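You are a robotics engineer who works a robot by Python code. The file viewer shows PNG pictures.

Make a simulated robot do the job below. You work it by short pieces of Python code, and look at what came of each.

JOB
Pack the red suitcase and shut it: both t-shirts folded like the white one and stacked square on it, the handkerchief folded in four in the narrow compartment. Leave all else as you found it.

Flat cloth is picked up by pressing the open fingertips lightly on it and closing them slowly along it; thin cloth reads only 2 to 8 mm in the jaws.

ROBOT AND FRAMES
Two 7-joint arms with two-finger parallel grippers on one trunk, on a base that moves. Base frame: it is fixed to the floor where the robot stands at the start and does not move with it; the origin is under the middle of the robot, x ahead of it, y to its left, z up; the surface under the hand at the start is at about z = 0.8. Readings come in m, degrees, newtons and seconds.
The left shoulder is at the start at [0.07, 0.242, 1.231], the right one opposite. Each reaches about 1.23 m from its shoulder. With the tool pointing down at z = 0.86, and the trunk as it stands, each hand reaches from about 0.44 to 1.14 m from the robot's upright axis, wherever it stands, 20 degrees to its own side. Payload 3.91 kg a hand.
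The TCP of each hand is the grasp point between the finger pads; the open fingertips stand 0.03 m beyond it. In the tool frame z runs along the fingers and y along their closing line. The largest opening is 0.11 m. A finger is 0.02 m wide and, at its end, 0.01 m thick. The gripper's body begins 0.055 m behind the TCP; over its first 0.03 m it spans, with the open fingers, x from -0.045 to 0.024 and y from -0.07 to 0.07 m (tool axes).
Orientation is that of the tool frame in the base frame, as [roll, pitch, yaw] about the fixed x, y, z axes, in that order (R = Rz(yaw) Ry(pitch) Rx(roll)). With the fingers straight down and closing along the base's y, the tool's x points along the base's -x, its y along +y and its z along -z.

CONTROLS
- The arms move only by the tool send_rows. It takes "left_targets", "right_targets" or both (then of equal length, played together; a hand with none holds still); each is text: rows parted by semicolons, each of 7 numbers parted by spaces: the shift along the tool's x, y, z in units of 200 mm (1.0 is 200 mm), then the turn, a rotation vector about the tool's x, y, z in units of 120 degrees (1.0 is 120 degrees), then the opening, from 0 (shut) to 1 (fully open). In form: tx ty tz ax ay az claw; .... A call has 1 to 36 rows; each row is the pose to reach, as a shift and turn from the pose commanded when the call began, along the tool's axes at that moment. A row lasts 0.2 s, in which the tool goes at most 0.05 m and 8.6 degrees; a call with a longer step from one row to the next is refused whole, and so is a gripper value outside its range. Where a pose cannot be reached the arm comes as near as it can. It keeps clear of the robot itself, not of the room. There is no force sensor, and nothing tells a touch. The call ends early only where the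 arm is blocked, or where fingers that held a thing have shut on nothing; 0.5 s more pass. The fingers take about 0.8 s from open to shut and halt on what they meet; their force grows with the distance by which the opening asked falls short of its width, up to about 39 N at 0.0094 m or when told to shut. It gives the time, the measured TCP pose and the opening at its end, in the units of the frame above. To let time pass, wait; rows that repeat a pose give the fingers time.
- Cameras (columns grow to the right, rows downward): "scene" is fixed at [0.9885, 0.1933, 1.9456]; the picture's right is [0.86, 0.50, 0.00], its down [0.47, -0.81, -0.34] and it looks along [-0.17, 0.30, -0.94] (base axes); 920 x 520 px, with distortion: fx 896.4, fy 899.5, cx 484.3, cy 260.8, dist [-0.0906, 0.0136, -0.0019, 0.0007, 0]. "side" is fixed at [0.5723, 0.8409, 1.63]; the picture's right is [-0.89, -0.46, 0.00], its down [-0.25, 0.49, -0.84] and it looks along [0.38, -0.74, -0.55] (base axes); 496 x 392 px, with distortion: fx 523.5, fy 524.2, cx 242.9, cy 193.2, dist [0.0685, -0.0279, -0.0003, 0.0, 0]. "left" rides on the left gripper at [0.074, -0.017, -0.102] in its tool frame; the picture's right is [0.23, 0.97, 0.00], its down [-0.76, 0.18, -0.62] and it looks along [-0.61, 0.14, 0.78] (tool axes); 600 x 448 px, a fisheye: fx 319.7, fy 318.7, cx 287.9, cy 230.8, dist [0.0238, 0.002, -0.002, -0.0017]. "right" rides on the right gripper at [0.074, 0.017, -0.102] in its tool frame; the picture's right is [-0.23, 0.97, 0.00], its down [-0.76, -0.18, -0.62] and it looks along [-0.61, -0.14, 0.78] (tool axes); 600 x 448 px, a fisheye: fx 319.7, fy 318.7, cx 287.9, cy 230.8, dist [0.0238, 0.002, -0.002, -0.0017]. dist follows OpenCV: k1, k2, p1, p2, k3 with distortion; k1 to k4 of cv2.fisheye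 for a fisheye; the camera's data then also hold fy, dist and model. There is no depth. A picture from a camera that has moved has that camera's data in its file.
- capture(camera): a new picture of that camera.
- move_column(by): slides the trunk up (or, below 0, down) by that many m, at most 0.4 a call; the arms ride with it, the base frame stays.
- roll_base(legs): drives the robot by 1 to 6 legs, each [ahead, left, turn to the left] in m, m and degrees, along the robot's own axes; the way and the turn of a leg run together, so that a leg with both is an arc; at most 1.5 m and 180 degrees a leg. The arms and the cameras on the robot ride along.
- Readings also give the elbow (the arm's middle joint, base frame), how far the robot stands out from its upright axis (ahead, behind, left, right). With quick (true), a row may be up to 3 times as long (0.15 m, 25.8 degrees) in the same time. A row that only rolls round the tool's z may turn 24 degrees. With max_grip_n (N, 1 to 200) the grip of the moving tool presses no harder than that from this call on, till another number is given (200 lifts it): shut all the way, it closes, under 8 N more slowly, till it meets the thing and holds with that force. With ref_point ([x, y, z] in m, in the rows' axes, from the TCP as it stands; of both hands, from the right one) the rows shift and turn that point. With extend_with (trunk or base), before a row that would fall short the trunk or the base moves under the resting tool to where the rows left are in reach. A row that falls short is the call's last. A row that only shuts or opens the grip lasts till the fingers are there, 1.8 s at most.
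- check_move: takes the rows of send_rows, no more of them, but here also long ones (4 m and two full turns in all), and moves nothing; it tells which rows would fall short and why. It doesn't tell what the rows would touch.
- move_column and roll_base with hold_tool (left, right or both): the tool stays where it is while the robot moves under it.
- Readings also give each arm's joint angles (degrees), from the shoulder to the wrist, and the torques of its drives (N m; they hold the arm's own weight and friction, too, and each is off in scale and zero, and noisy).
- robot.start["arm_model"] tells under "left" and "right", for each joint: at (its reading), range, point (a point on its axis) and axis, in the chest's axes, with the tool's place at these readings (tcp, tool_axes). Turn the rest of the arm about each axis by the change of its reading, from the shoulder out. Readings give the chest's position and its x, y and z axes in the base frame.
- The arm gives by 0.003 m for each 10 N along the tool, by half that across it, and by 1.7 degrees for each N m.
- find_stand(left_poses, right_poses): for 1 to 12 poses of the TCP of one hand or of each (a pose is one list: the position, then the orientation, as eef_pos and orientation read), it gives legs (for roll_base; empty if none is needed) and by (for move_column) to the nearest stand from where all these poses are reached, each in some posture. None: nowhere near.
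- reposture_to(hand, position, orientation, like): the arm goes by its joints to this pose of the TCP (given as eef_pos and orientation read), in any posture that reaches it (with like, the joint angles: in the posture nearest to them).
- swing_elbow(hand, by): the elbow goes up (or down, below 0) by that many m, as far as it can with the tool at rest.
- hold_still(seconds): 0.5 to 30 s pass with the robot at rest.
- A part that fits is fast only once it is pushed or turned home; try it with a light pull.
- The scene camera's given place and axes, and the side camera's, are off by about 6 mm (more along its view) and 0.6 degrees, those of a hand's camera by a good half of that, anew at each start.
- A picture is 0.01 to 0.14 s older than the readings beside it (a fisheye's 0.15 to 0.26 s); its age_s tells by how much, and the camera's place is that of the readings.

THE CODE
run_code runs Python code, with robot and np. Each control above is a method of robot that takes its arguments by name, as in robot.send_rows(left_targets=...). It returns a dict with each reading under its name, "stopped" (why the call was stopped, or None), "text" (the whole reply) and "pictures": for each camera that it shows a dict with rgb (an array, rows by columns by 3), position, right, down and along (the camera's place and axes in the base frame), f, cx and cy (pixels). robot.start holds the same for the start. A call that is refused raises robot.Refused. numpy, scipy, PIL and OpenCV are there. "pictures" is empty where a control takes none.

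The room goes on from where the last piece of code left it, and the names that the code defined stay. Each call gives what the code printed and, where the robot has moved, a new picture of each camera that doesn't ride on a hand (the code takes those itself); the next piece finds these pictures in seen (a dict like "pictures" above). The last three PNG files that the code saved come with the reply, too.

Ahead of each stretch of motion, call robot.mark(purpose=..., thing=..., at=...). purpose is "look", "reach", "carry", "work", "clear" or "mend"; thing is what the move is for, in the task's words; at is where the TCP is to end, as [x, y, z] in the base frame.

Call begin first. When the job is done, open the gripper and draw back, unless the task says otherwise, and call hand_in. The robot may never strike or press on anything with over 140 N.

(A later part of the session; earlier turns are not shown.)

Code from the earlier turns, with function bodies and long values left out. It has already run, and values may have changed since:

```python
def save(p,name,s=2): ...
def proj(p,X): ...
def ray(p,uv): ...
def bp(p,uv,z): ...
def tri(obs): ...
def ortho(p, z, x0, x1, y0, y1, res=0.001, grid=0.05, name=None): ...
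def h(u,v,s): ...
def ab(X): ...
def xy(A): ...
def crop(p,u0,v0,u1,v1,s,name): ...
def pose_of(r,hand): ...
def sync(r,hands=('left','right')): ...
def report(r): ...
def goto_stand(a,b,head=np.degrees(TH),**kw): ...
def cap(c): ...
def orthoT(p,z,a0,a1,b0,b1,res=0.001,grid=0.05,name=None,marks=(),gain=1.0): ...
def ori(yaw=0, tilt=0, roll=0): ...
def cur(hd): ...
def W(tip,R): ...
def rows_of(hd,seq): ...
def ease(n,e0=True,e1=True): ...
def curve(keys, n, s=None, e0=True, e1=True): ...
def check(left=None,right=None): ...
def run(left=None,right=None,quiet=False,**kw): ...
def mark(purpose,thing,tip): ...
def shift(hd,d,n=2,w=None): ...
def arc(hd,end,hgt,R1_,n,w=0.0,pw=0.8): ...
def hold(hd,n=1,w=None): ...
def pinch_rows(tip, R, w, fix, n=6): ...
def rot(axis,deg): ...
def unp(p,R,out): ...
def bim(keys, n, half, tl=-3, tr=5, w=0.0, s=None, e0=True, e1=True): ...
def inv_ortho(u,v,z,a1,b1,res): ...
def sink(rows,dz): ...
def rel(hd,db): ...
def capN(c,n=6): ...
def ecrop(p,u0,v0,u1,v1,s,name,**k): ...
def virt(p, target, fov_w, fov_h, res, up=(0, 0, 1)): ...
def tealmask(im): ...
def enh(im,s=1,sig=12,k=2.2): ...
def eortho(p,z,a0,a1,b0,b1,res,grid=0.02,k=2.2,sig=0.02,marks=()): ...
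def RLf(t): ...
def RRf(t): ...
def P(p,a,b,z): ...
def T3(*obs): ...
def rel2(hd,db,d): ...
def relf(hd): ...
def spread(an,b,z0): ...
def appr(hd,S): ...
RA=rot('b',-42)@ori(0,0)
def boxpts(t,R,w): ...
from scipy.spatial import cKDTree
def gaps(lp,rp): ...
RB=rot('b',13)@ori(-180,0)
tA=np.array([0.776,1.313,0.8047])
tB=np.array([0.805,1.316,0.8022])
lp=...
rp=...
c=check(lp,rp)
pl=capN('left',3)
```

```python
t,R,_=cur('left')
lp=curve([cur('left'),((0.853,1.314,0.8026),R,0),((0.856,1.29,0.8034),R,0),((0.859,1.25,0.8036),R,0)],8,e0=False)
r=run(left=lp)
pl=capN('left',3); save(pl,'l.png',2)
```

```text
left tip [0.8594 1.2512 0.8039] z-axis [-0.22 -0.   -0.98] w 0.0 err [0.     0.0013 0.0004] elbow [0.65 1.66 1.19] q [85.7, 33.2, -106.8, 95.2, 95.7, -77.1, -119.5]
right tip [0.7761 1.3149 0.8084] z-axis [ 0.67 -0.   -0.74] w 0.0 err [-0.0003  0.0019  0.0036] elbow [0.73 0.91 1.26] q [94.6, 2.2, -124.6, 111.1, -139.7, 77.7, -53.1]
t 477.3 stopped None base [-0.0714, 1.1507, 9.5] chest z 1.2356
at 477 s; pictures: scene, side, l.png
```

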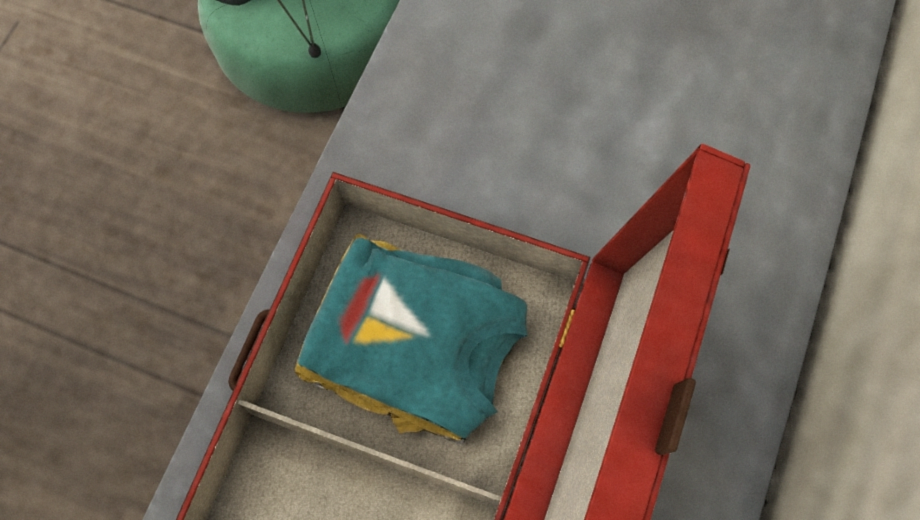

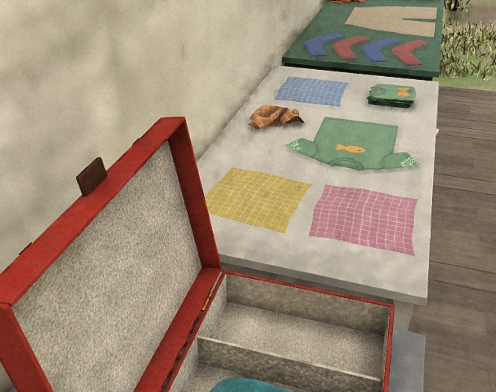

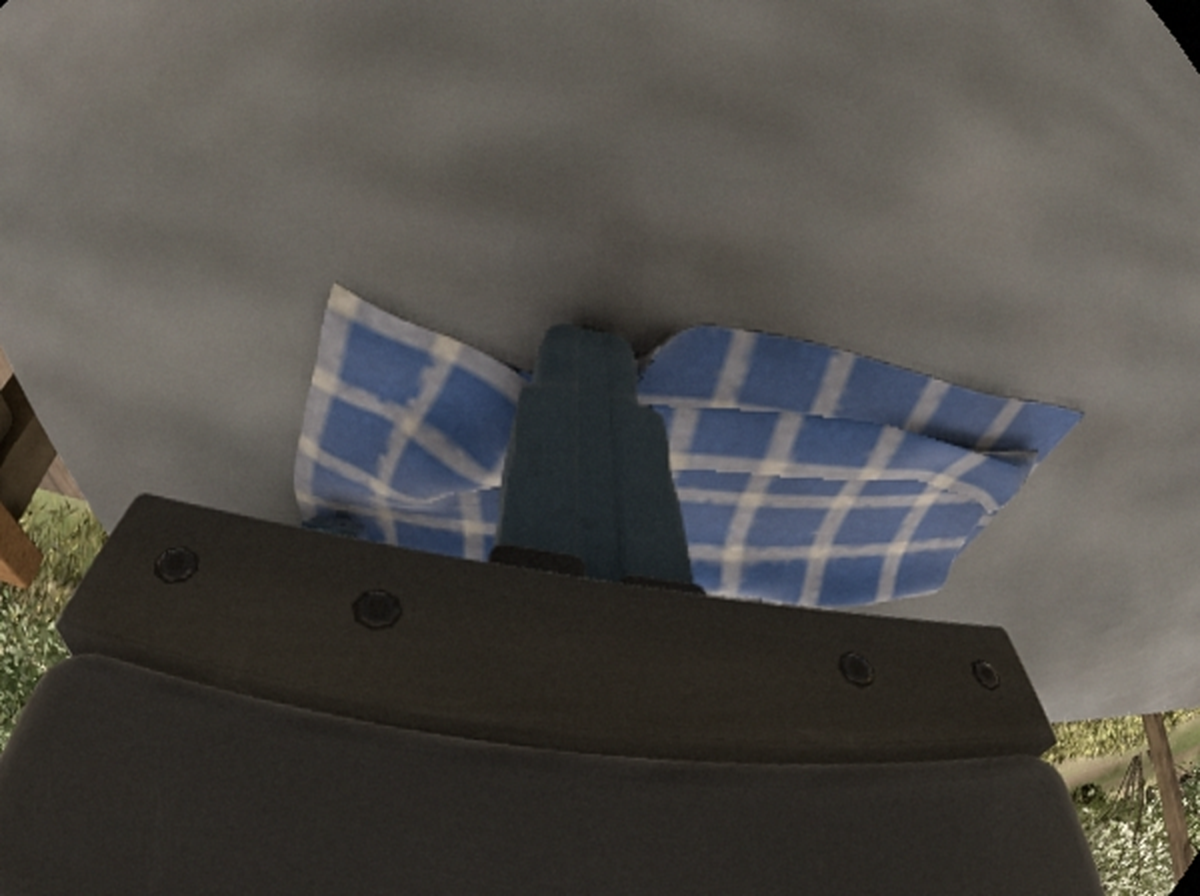

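```python
pl=capN('left'); pr=capN('right')
orthoT(pl,0.803,0.72,0.92,1.06,1.37,res=0.00025,grid=0.01,name='o1.png'); crop(pr,0,80,400,300,3,'r.png')
```

```text
at 477 s; pictures: o1.png, r.png
```

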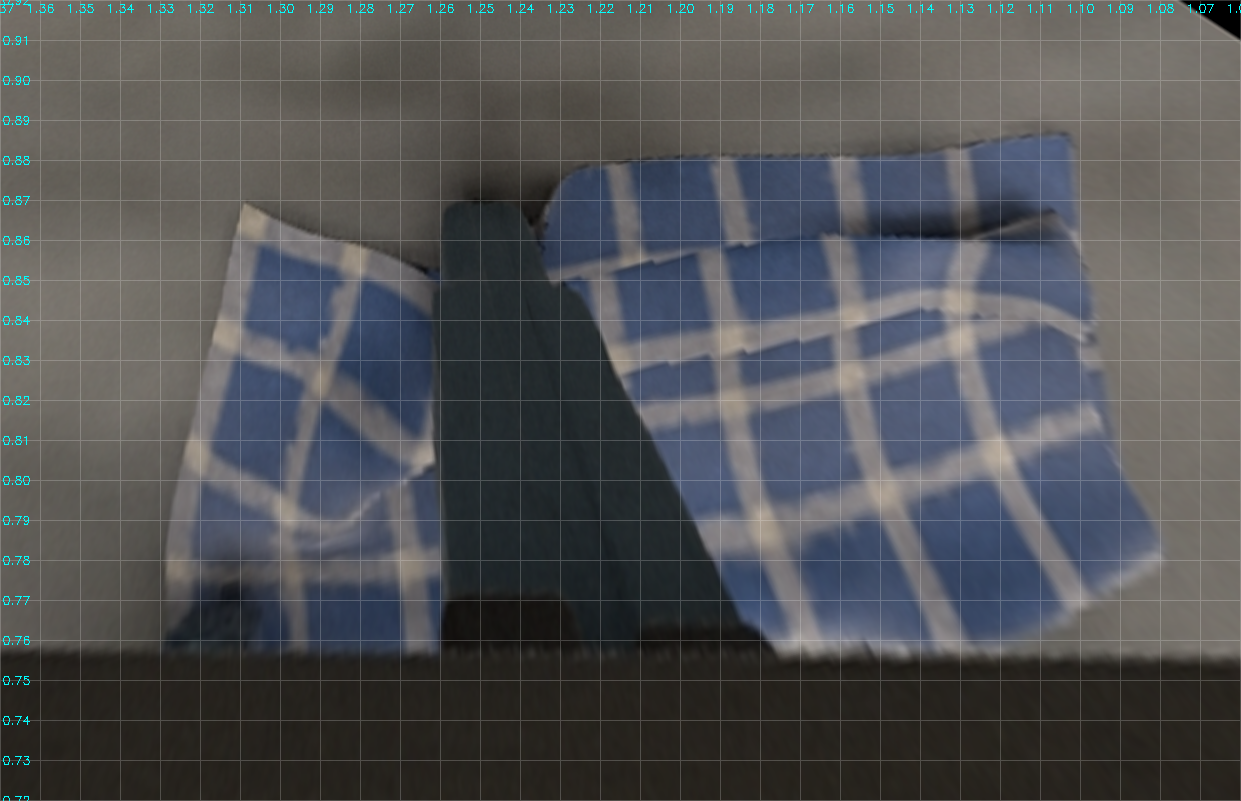

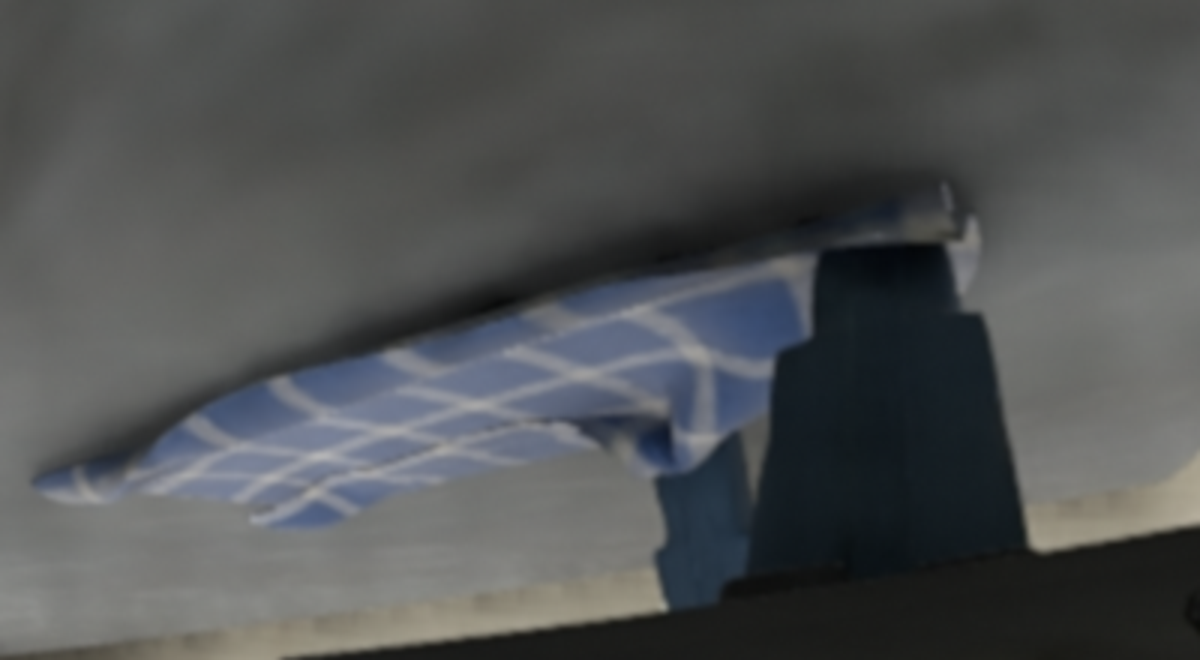

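```python
t,R,_=cur('left')
lp=curve([cur('left'),((0.862,1.253,0.815),R,0),((0.865,1.265,0.85),R,0)],5)
r=run(left=lp)
pl=capN('left'); pr=capN('right')
orthoT(pl,0.803,0.72,0.92,1.06,1.37,res=0.00025,grid=0.01,name='o1.png'); crop(pr,0,80,400,300,3,'r.png')
```

```text
left tip [0.8645 1.2659 0.8504] z-axis [-0.22 -0.   -0.98] w 0.0 err [-0.0008  0.0008  0.0005] elbow [0.65 1.67 1.22] q [89.2, 35.0, -106.3, 96.7, 98.3, -79.4, -120.3]
right tip [0.7761 1.3149 0.8084] z-axis [ 0.67 -0.   -0.74] w 0.0 err [-0.0003  0.0019  0.0036] elbow [0.73 0.91 1.26] q [94.8, 2.3, -124.5, 111.2, -139.6, 77.7, -53.1]
t 478.8 stopped None base [-0.0714, 1.1507, 9.5] chest z 1.2338
at 479 s; pictures: scene, side, o1.png, r.png
```

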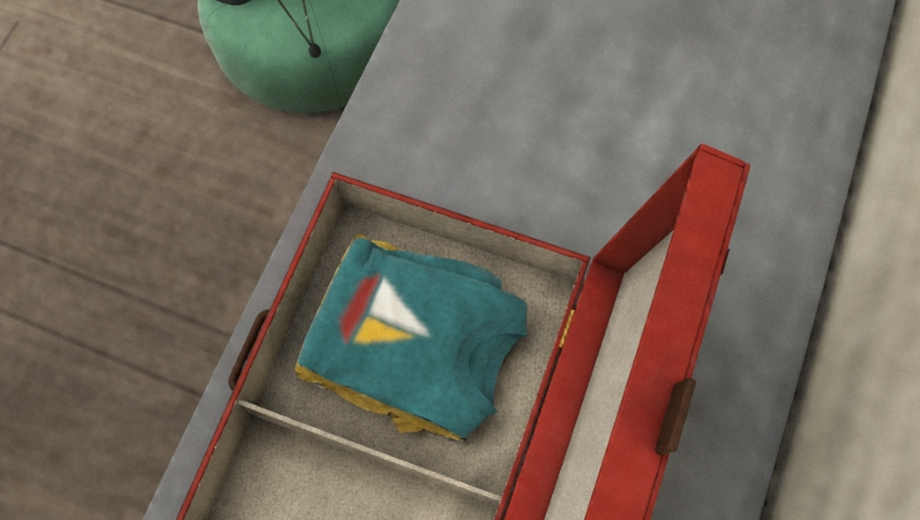

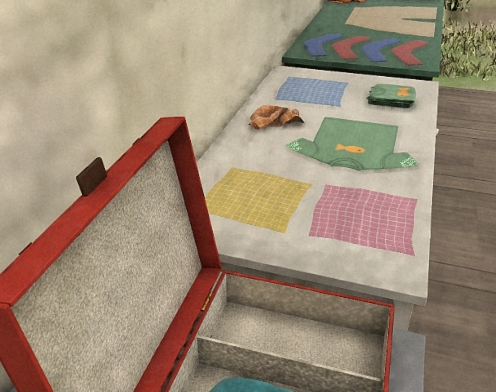

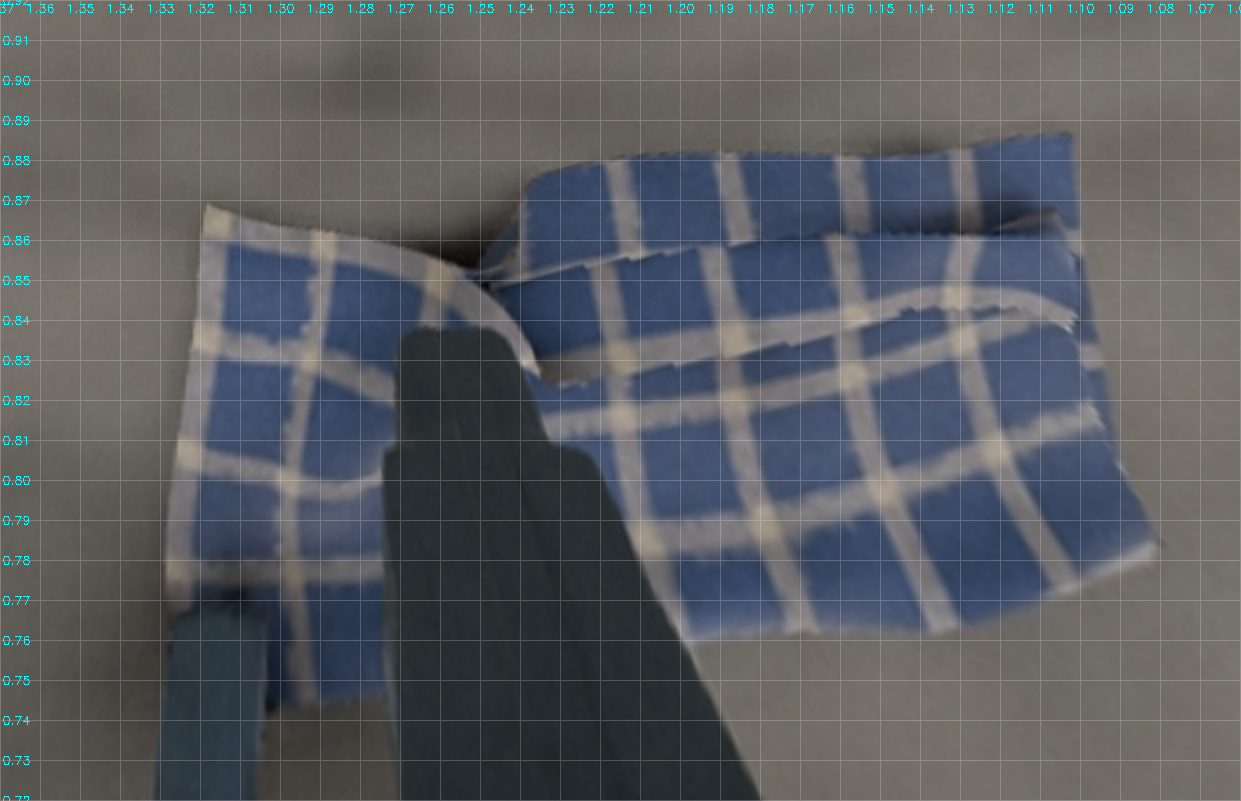

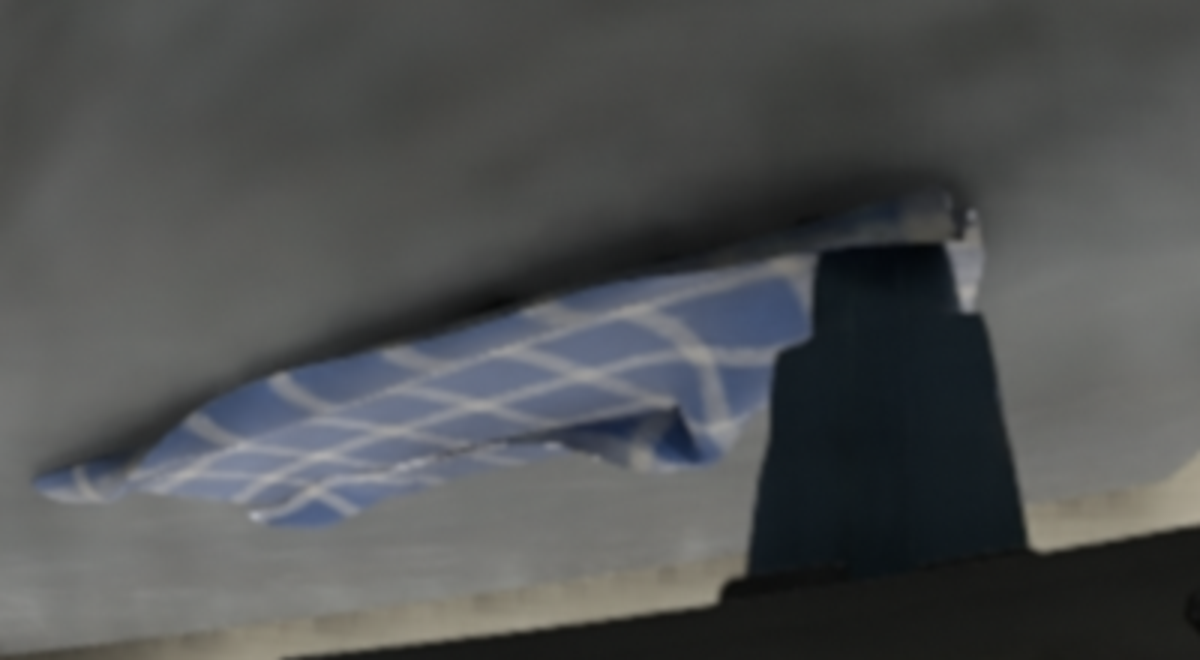

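```python
tA=np.array([0.801,1.130,0.8047]); tB=np.array([0.829,1.134,0.8026])
mark('mend','handkerchief, smooth the turned hem out',tB)
t,_,_=cur('right')
lp=curve([cur('left'),((0.858,1.22,0.855),RB,0.0),((0.84,1.14,0.84),RB,0.0),(tB+[0.001,0,0.010],RB,0.0),(tB,RB,0.0)],13,s=[0,0.25,0.6,0.85,1])
rp=curve([cur('right'),(t+[-0.004,-0.004,0.03],RA,0.0),((0.787,1.16,0.84),RA,0.0),(tA+[-0.002,0,0.010],RA,0.0),(tA,RA,0.0)],13,s=[0,0.2,0.58,0.8,1])
print(gaps(lp,rp))
lp+=[(tB+[d,0,0],RB,0.0) for d in (0,0.006,0.013,0.02,0.027,0.034,0.041,0.047)]+[(tB+[0.051,0,0.004],RB,0),(tB+[0.054,0.003,0.02],RB,0),(tB+[0.055,0.01,0.045],RB,0)]
rp+=[rp[-1]]*(len(lp)-len(rp))
c=check(lp,rp)
if 'every row' in c['text']:
    r=run(lp,rp)
    pl=capN('left'); pr=capN('right')
    orthoT(pl,0.803,0.72,0.92,1.06,1.37,res=0.00025,grid=0.01,name='o1.png'); save(pr,'r.png',1.5)
```

```text
[0.086, 0.087, 0.09, 0.086, 0.074, 0.054, 0.04, 0.032, 0.02, 0.015, 0.013, 0.013, 0.013]
left step [np.float64(0.02786173818258802), np.float64(2.968472768764332e-16)]
right step [np.float64(0.05002655116379913), np.float64(3.9541948045928606e-15)]
every row is in reach
left tip [0.8839 1.1456 0.8491] z-axis [-0.22 -0.   -0.98] w 0.0 err [-0.0005  0.0016  0.0016] elbow [0.69 1.57 1.21] q [87.8, 23.4, -104.7, 89.0, 99.6, -79.6, -116.3]
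right tip [0.801  1.13   0.8081] z-axis [ 0.67 -0.   -0.74] w 0.0 err [-0.0001  0.0001  0.0033] elbow [0.7  0.74 1.29] q [98.7, 20.2, -132.5, 121.5, -149.6, 71.2, -54.6]
t 484.7 stopped None base [-0.0714, 1.1507, 9.5] chest z 1.2356
at 485 s; pictures: scene, side, o1.png, r.png
```

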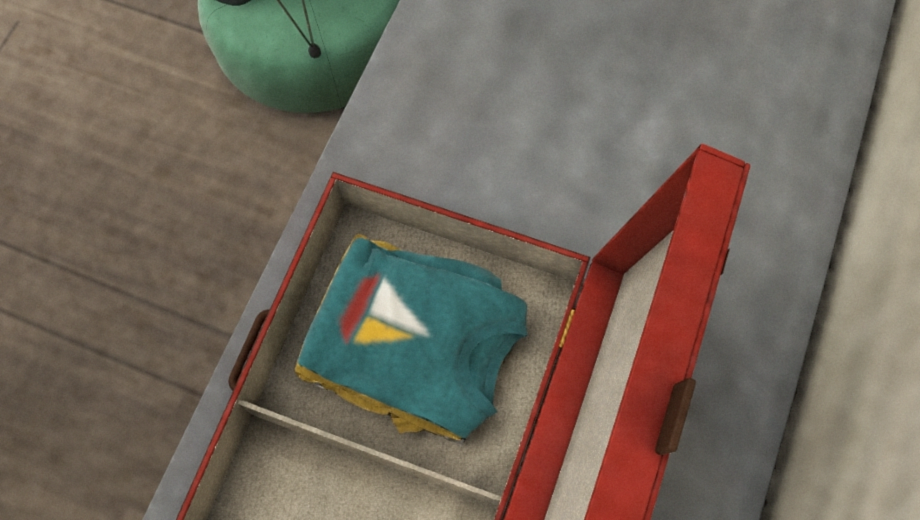

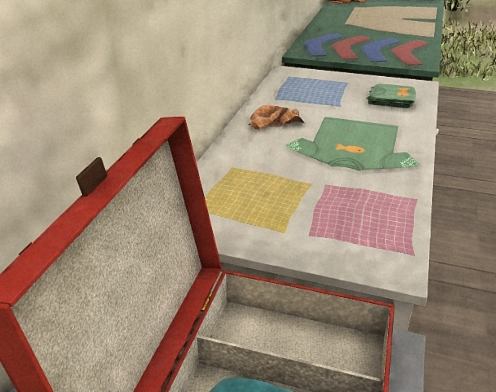

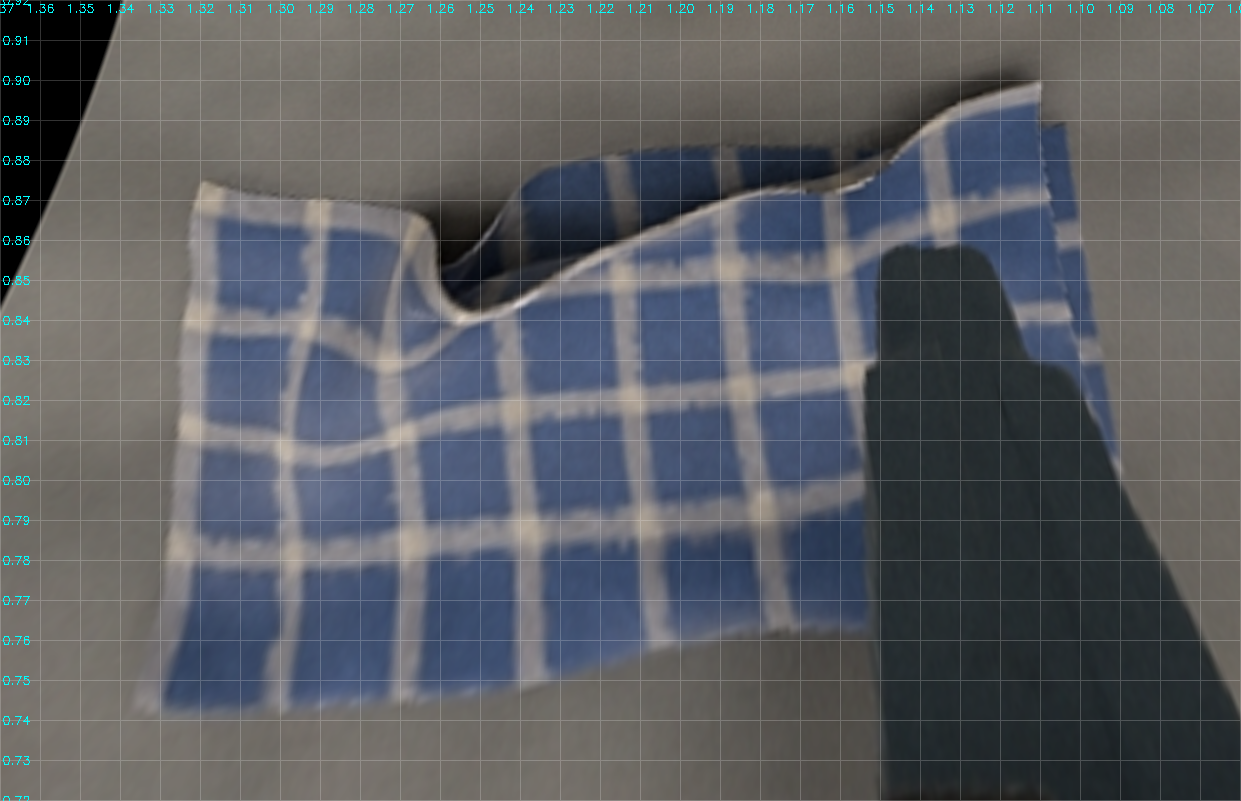

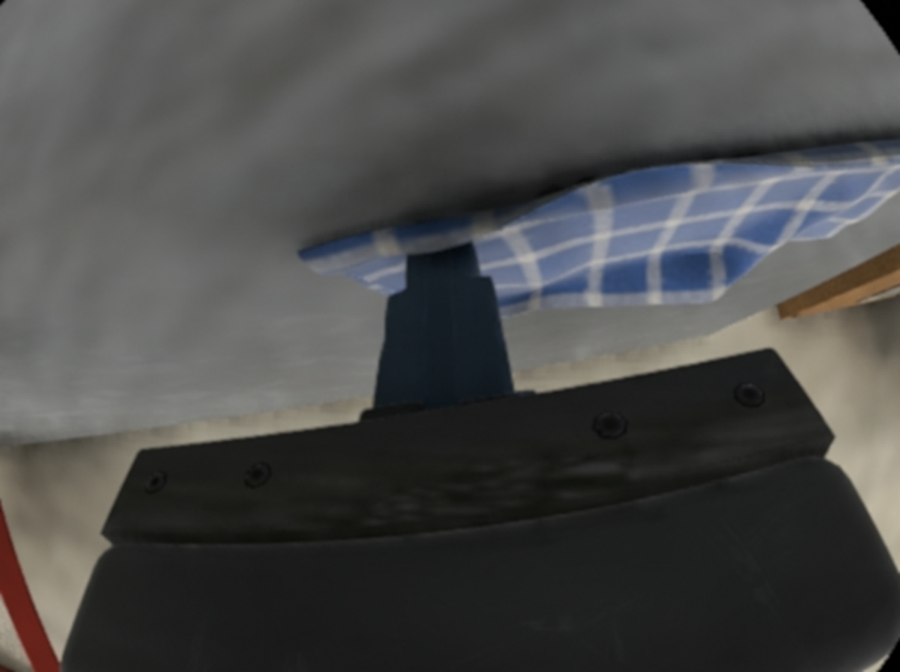

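```python
RB2=rot('b',5)@ori(-180,0)
tB=np.array([0.857,1.304,0.8012])
mark('mend','handkerchief, draw the pucker flat',tB)
lp=curve([cur('left'),((0.872,1.25,0.862),RB2,0.0),(tB+[0.002,-0.003,0.02],RB2,0.0),(tB,RB2,0.0)],11,s=[0,0.5,0.8,1])
lp+=[(tB+np.array([-0.003,0.03,0])*u,RB2,0.0) for u in (0,0.15,0.35,0.55,0.75,0.92)]
e=lp[-1][0]
lp+=curve([(e,RB2,0.0),(e+[0,0.002,0.015],RB2,0.0),((0.90,1.27,0.89),rot('b',12)@ori(-180,0),0.034)],7,s=[0,0.25,1],e0=False)
c=check(lp)
if 'every row' in c['text']:
    r=run(lp)
    pl=capN('left'); pr=capN('right')
    orthoT(pl,0.803,0.72,0.92,1.06,1.37,res=0.00025,grid=0.01,name='o1.png'); save(pl,'l.png',1.5)
```

```text
left step [np.float64(0.029301775239691727), np.float64(1.7791134485349376)]
every row is in reach
left tip [0.8999 1.2715 0.8909] z-axis [-0.21 -0.   -0.98] w 0.0339 err [-0.0004  0.0015  0.0009] elbow [0.65 1.66 1.24] q [91.8, 34.4, -105.4, 93.2, 100.6, -81.5, -123.3]
right tip [0.8014 1.1305 0.8081] z-axis [ 0.67 -0.   -0.74] w 0.0 err [0.0002 0.0007 0.0033] elbow [0.7  0.74 1.29] q [98.8, 20.2, -132.5, 121.5, -149.5, 71.2, -54.6]
t 490.6 stopped None base [-0.0713, 1.1507, 9.5] chest z 1.2343
at 491 s; pictures: scene, side, o1.png, l.png
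```

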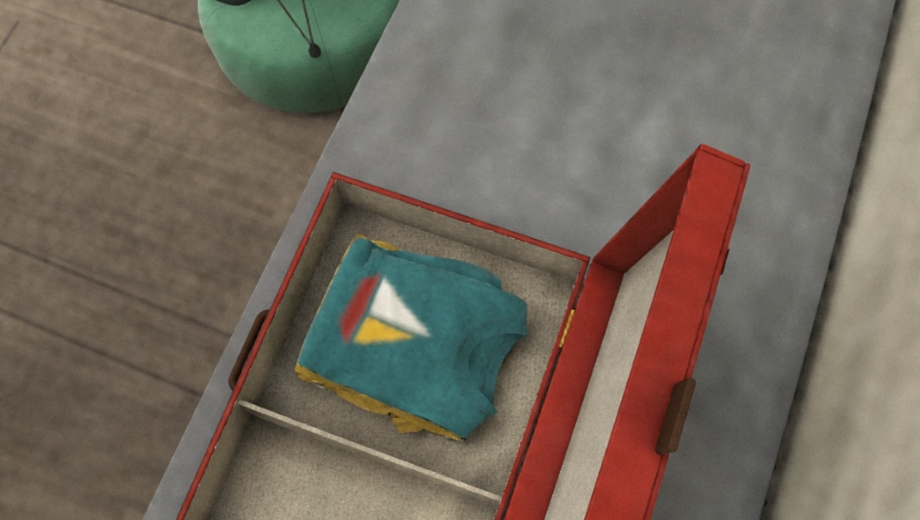

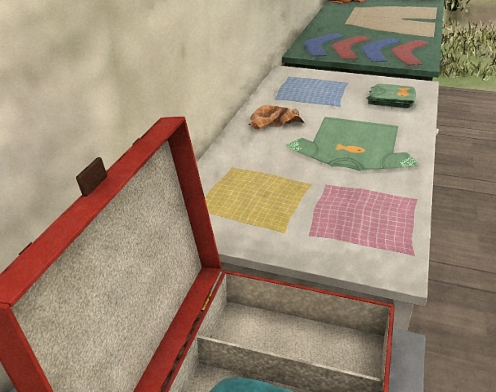

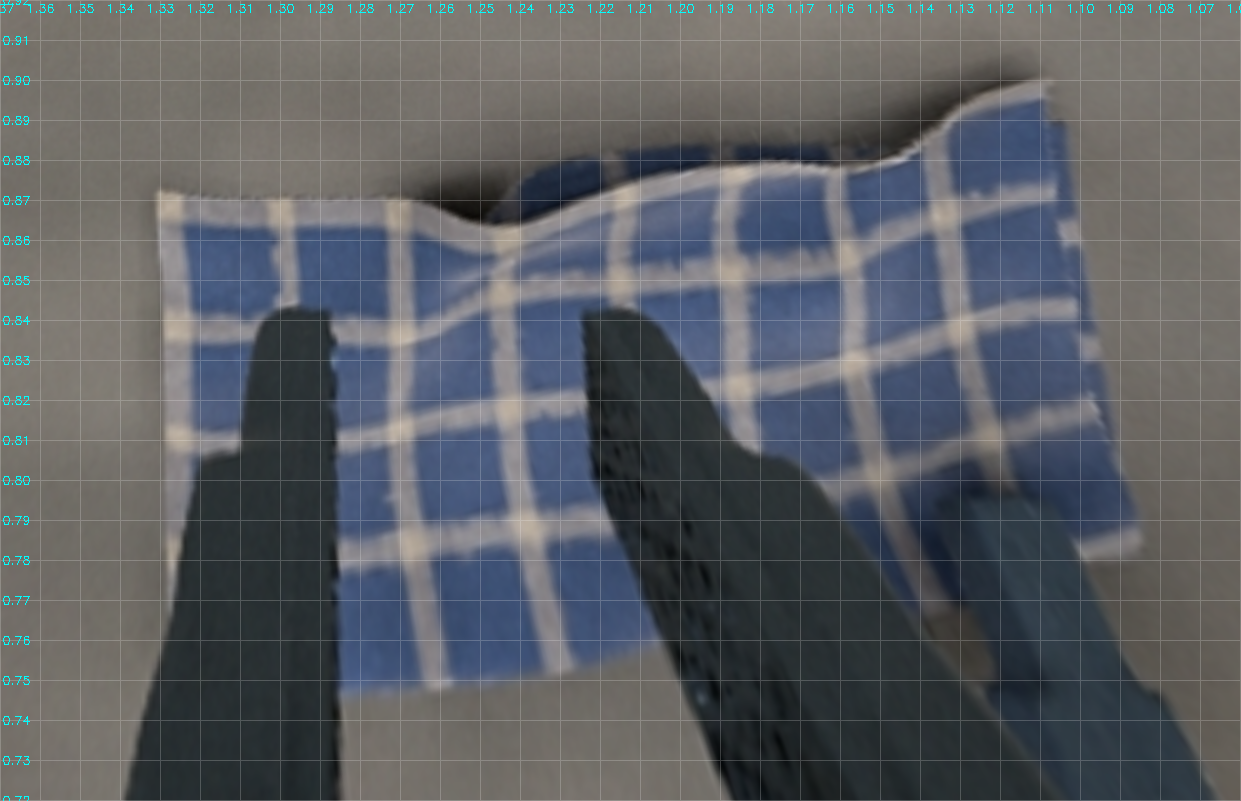

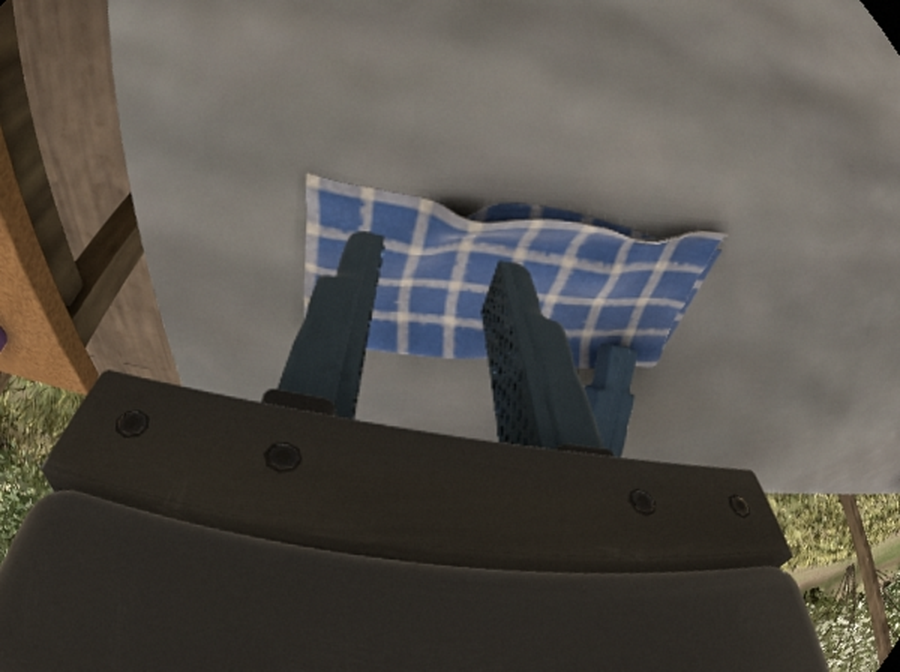

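```python
Rr=ori(6.5,0); w=0.044
tr=np.array([0.821,1.2142,0.7977])
mark('reach','handkerchief, middle of the strip',tr)
t,_,_=cur('right')
rp=curve([cur('right'),(t+[-0.003,0.003,0.025],rot('b',3)@RA,0.0),((0.812,1.185,0.85),rot('b',-14)@ori(4,0),w),(tr+[0,0,0.022],Rr,w),(tr,Rr,w)],14,s=[0,0.14,0.5,0.8,1])+[(tr,Rr,w)]
lp=curve([cur('left'),((0.955,1.30,0.895),rot('b',16)@ori(-180,0),0.06)],9); lp+=[lp[-1]]*(len(rp)-len(lp))
print(gaps(lp,rp))
PR=pinch_rows(tr,Rr,w,[0,0,0],11)
rp+=PR[:7]; lp+=[lp[-1]]*7
c=check(lp,rp)
if 'every row' in c['text']:
    r=run(lp,rp)
    pl=capN('left'); pr=capN('right')
    crop(pl,150,100,550,300,3,'l.png'); save(pr,'r.png',1.5)
```

```text
[0.125, 0.124, 0.124, 0.12, 0.114, 0.108, 0.1, 0.095, 0.087, 0.075, 0.07, 0.069, 0.068, 0.068, 0.068]
left step [np.float64(0.008949745692598023), np.float64(0.554183813443073)]
right step [np.float64(0.018166151217978835), np.float64(6.252388286635875)]
every row is in reach
left tip [0.9549 1.3015 0.8955] z-axis [-0.27 -0.   -0.96] w 0.0601 err [-0.0004  0.0015  0.0006] elbow [0.66 1.65 1.24] q [91.4, 32.2, -105.0, 82.4, 104.7, -86.0, -132.0]
right tip [0.8216 1.2158 0.8015] z-axis [ 0.  0. -1.] w 0.016 err [0.0003 0.0017 0.0045] elbow [0.71 0.79 1.27] q [96.1, 15.7, -120.4, 99.6, -89.3, 60.5, -104.5]
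t 501.6 stopped None base [-0.0714, 1.1508, 9.5] chest z 1.2341
at 502 s; pictures: scene, side, l.png, r.png
```

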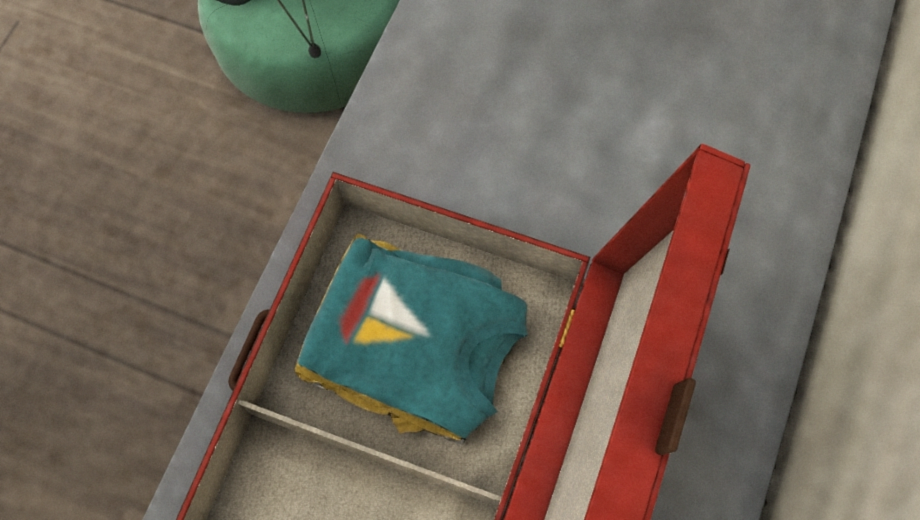

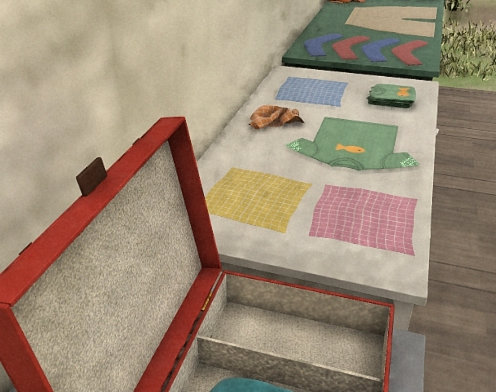

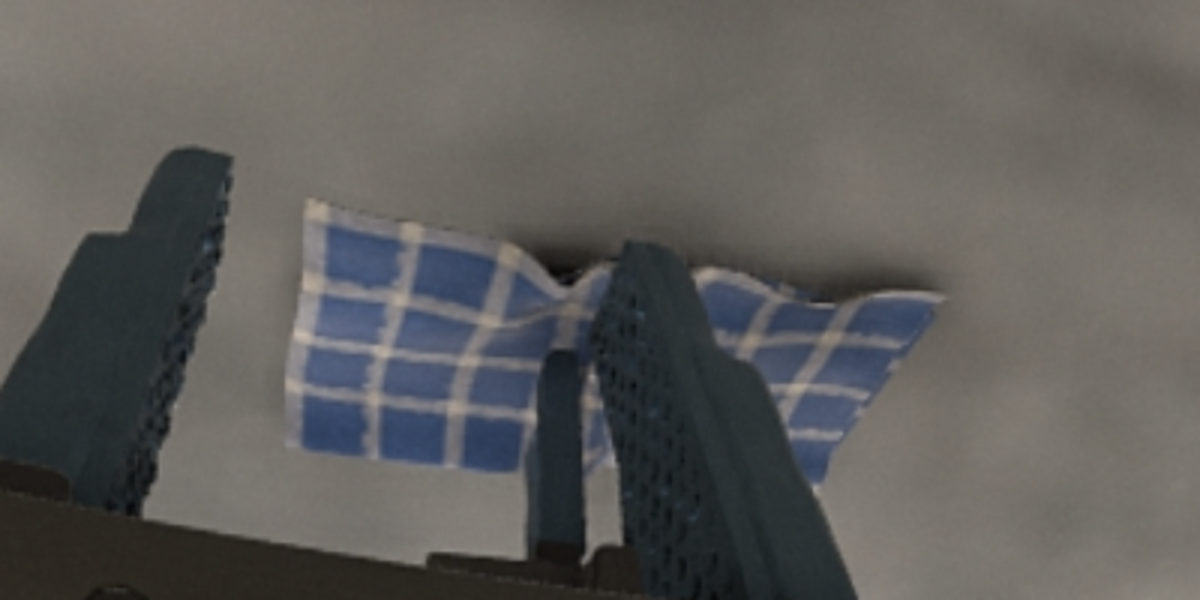

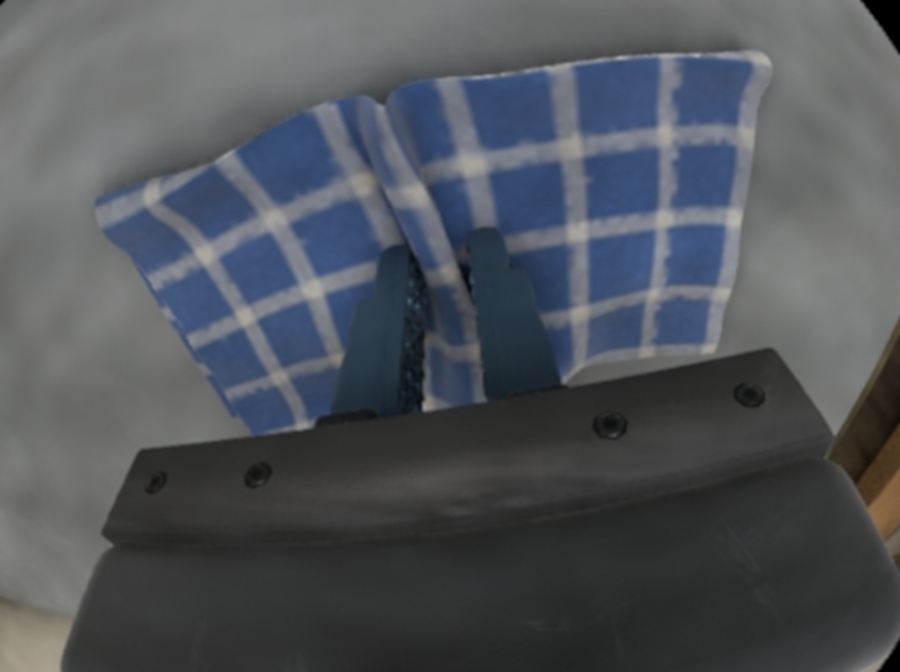

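```python
r=run(right=PR[7:])
if r['right_gripper_width']>0.003:
    mark('work','handkerchief, lift by the middle to fold it in four',(0.815,1.21,0.96))
    t,R,_=cur('right')
    rp=curve([cur('right'),(t+[0,0,0.07],R,0.0),((0.815,1.21,0.965),ori(-5,0),0.0)],12)
    r=run(right=rp)
pl=capN('left'); pr=capN('right')
save(pl,'l.png',2); save(pr,'r.png',1.5)
```

```text
left tip [0.9549 1.3015 0.8955] z-axis [-0.27 -0.   -0.96] w 0.0601 err [-0.0004  0.0015  0.0006] elbow [0.66 1.65 1.24] q [91.4, 32.2, -105.0, 82.4, 104.7, -86.0, -132.0]
right tip [0.8217 1.2156 0.8015] z-axis [ 0.  0. -1.] w 0.0086 err [0.0004 0.0015 0.0049] elbow [0.71 0.79 1.27] q [96.2, 15.7, -120.4, 99.6, -89.3, 60.6, -104.5]
t 503.2 stopped None base [-0.0714, 1.1507, 9.5] chest z 1.2341
left tip [0.955  1.3015 0.8955] z-axis [-0.27 -0.   -0.96] w 0.0601 err [-0.0003  0.0015  0.0006] elbow [0.66 1.65 1.24] q [91.4, 32.2, -105.0, 82.5, 104.6, -86.0, -132.0]
right tip [0.8145 1.2113 0.9657] z-axis [-0.   -0.01 -1.  ] w 0.0074 err [-0.0007  0.0014  0.0007] elbow [0.69 0.76 1.37] q [107.0, 19.3, -114.5, 105.3, -79.2, 68.3, -94.6]
t 506.0 stopped None base [-0.0714, 1.1507, 9.5] chest z 1.2344
at 507 s; pictures: scene, side, l.png, r.png
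```

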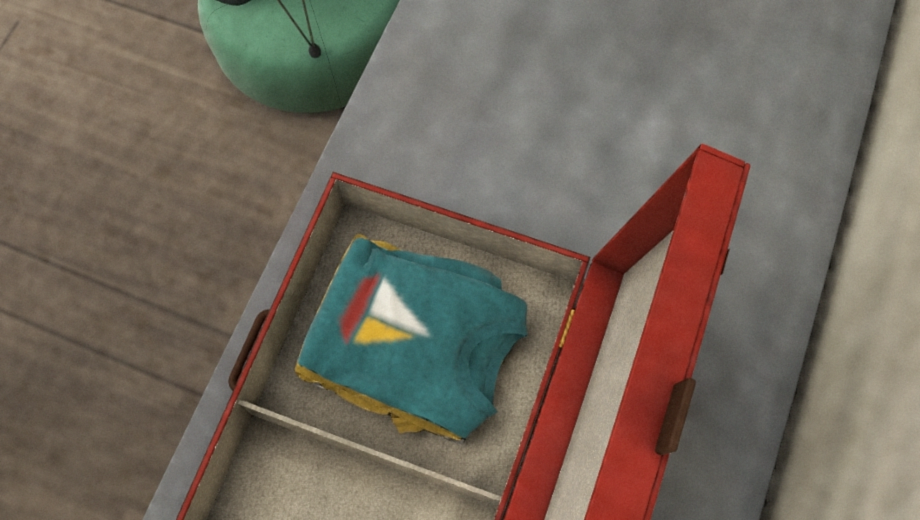

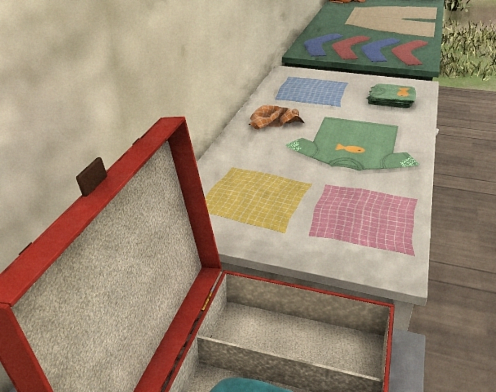

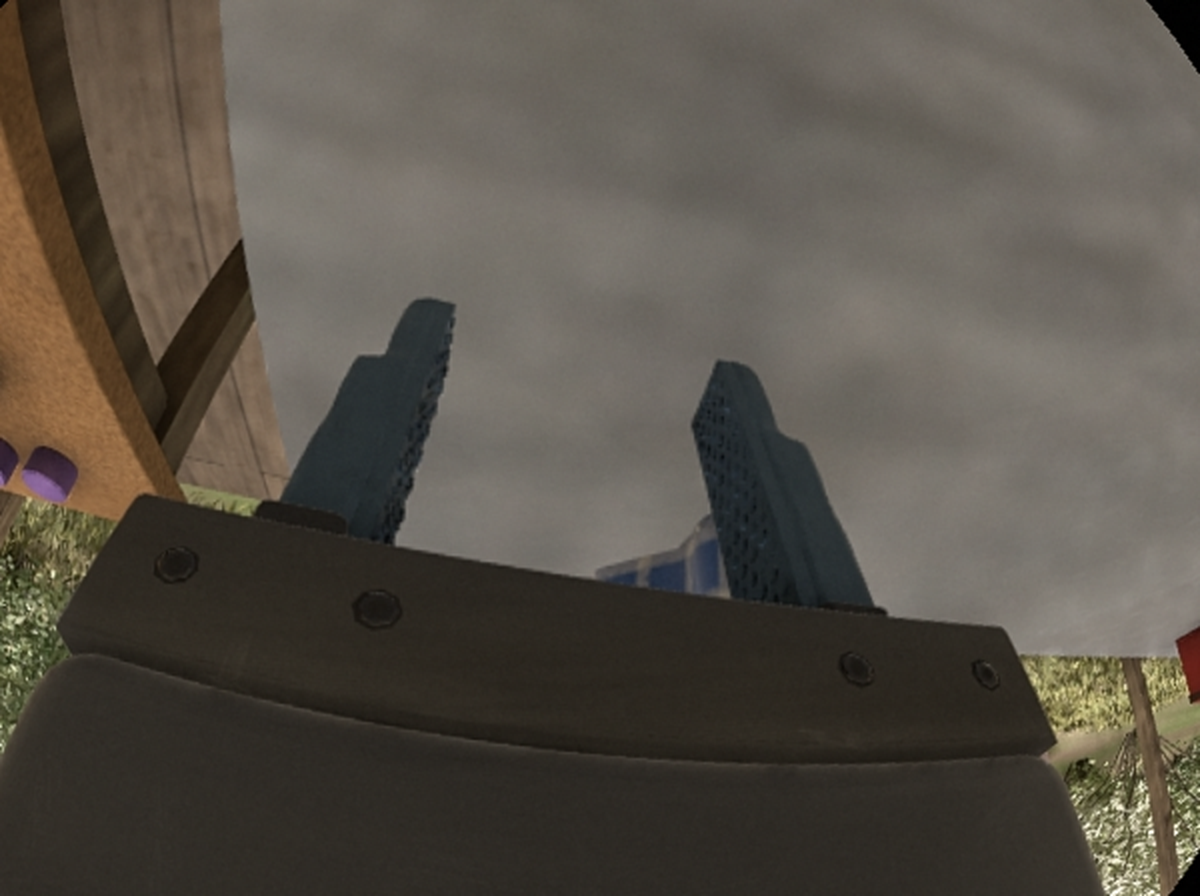

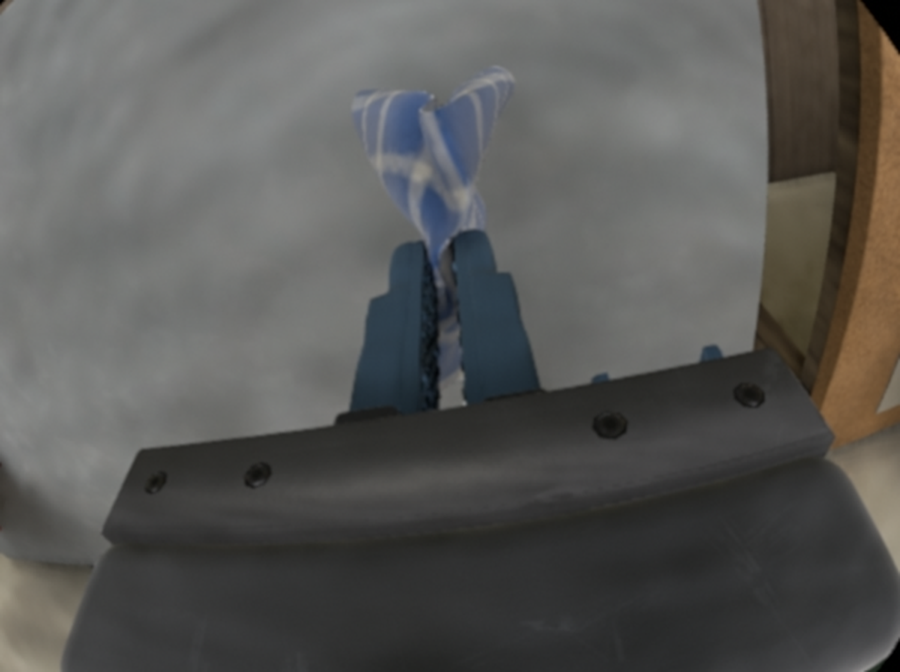

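```python
mark('carry','folded handkerchief',(0.80,0.043,0.82))
lp=curve([cur('left'),((0.93,1.39,1.0),ori(-140,-5),0.08),((0.80,1.43,1.09),ori(-90,-22),0.09)],16)
rp=curve([cur('right'),((0.79,1.17,1.035),ori(-5,0),0.0)],16)
print(gaps(lp,rp))
c=check(lp,rp)
if 'every row' in c['text']:
    r=run(lp,rp)
    pl=capN('left'); pr=capN('right')
    save(pl,'l.png',2); crop(pr,180,0,420,240,4,'r.png')
```

```text
[0.082, 0.082, 0.082, 0.085, 0.089, 0.096, 0.103, 0.115, 0.126, 0.136, 0.146, 0.155, 0.164, 0.172, 0.177, 0.179]
left step [np.float64(0.022770409937982933), np.float64(7.325737770672317)]
right step [np.float64(0.0065739011500816425), np.float64(7.940195657728306e-16)]
every row is in reach
left tip [0.7998 1.4318 1.0901] z-axis [ 0.   -0.37 -0.93] w 0.0909 err [-0.0006  0.0017  0.0001] elbow [0.43 1.87 1.3 ] q [105.2, 65.5, -100.7, 115.5, 111.2, -73.3, -42.7]
right tip [0.7899 1.1719 1.0349] z-axis [-0.   -0.01 -1.  ] w 0.0074 err [-0.0003  0.002  -0.0001] elbow [0.66 0.71 1.41] q [111.9, 24.9, -112.4, 110.9, -75.8, 71.7, -95.3]
t 510.8 stopped None base [-0.0714, 1.1507, 9.5] chest z 1.2348
at 511 s; pictures: scene, side, l.png, r.png
```

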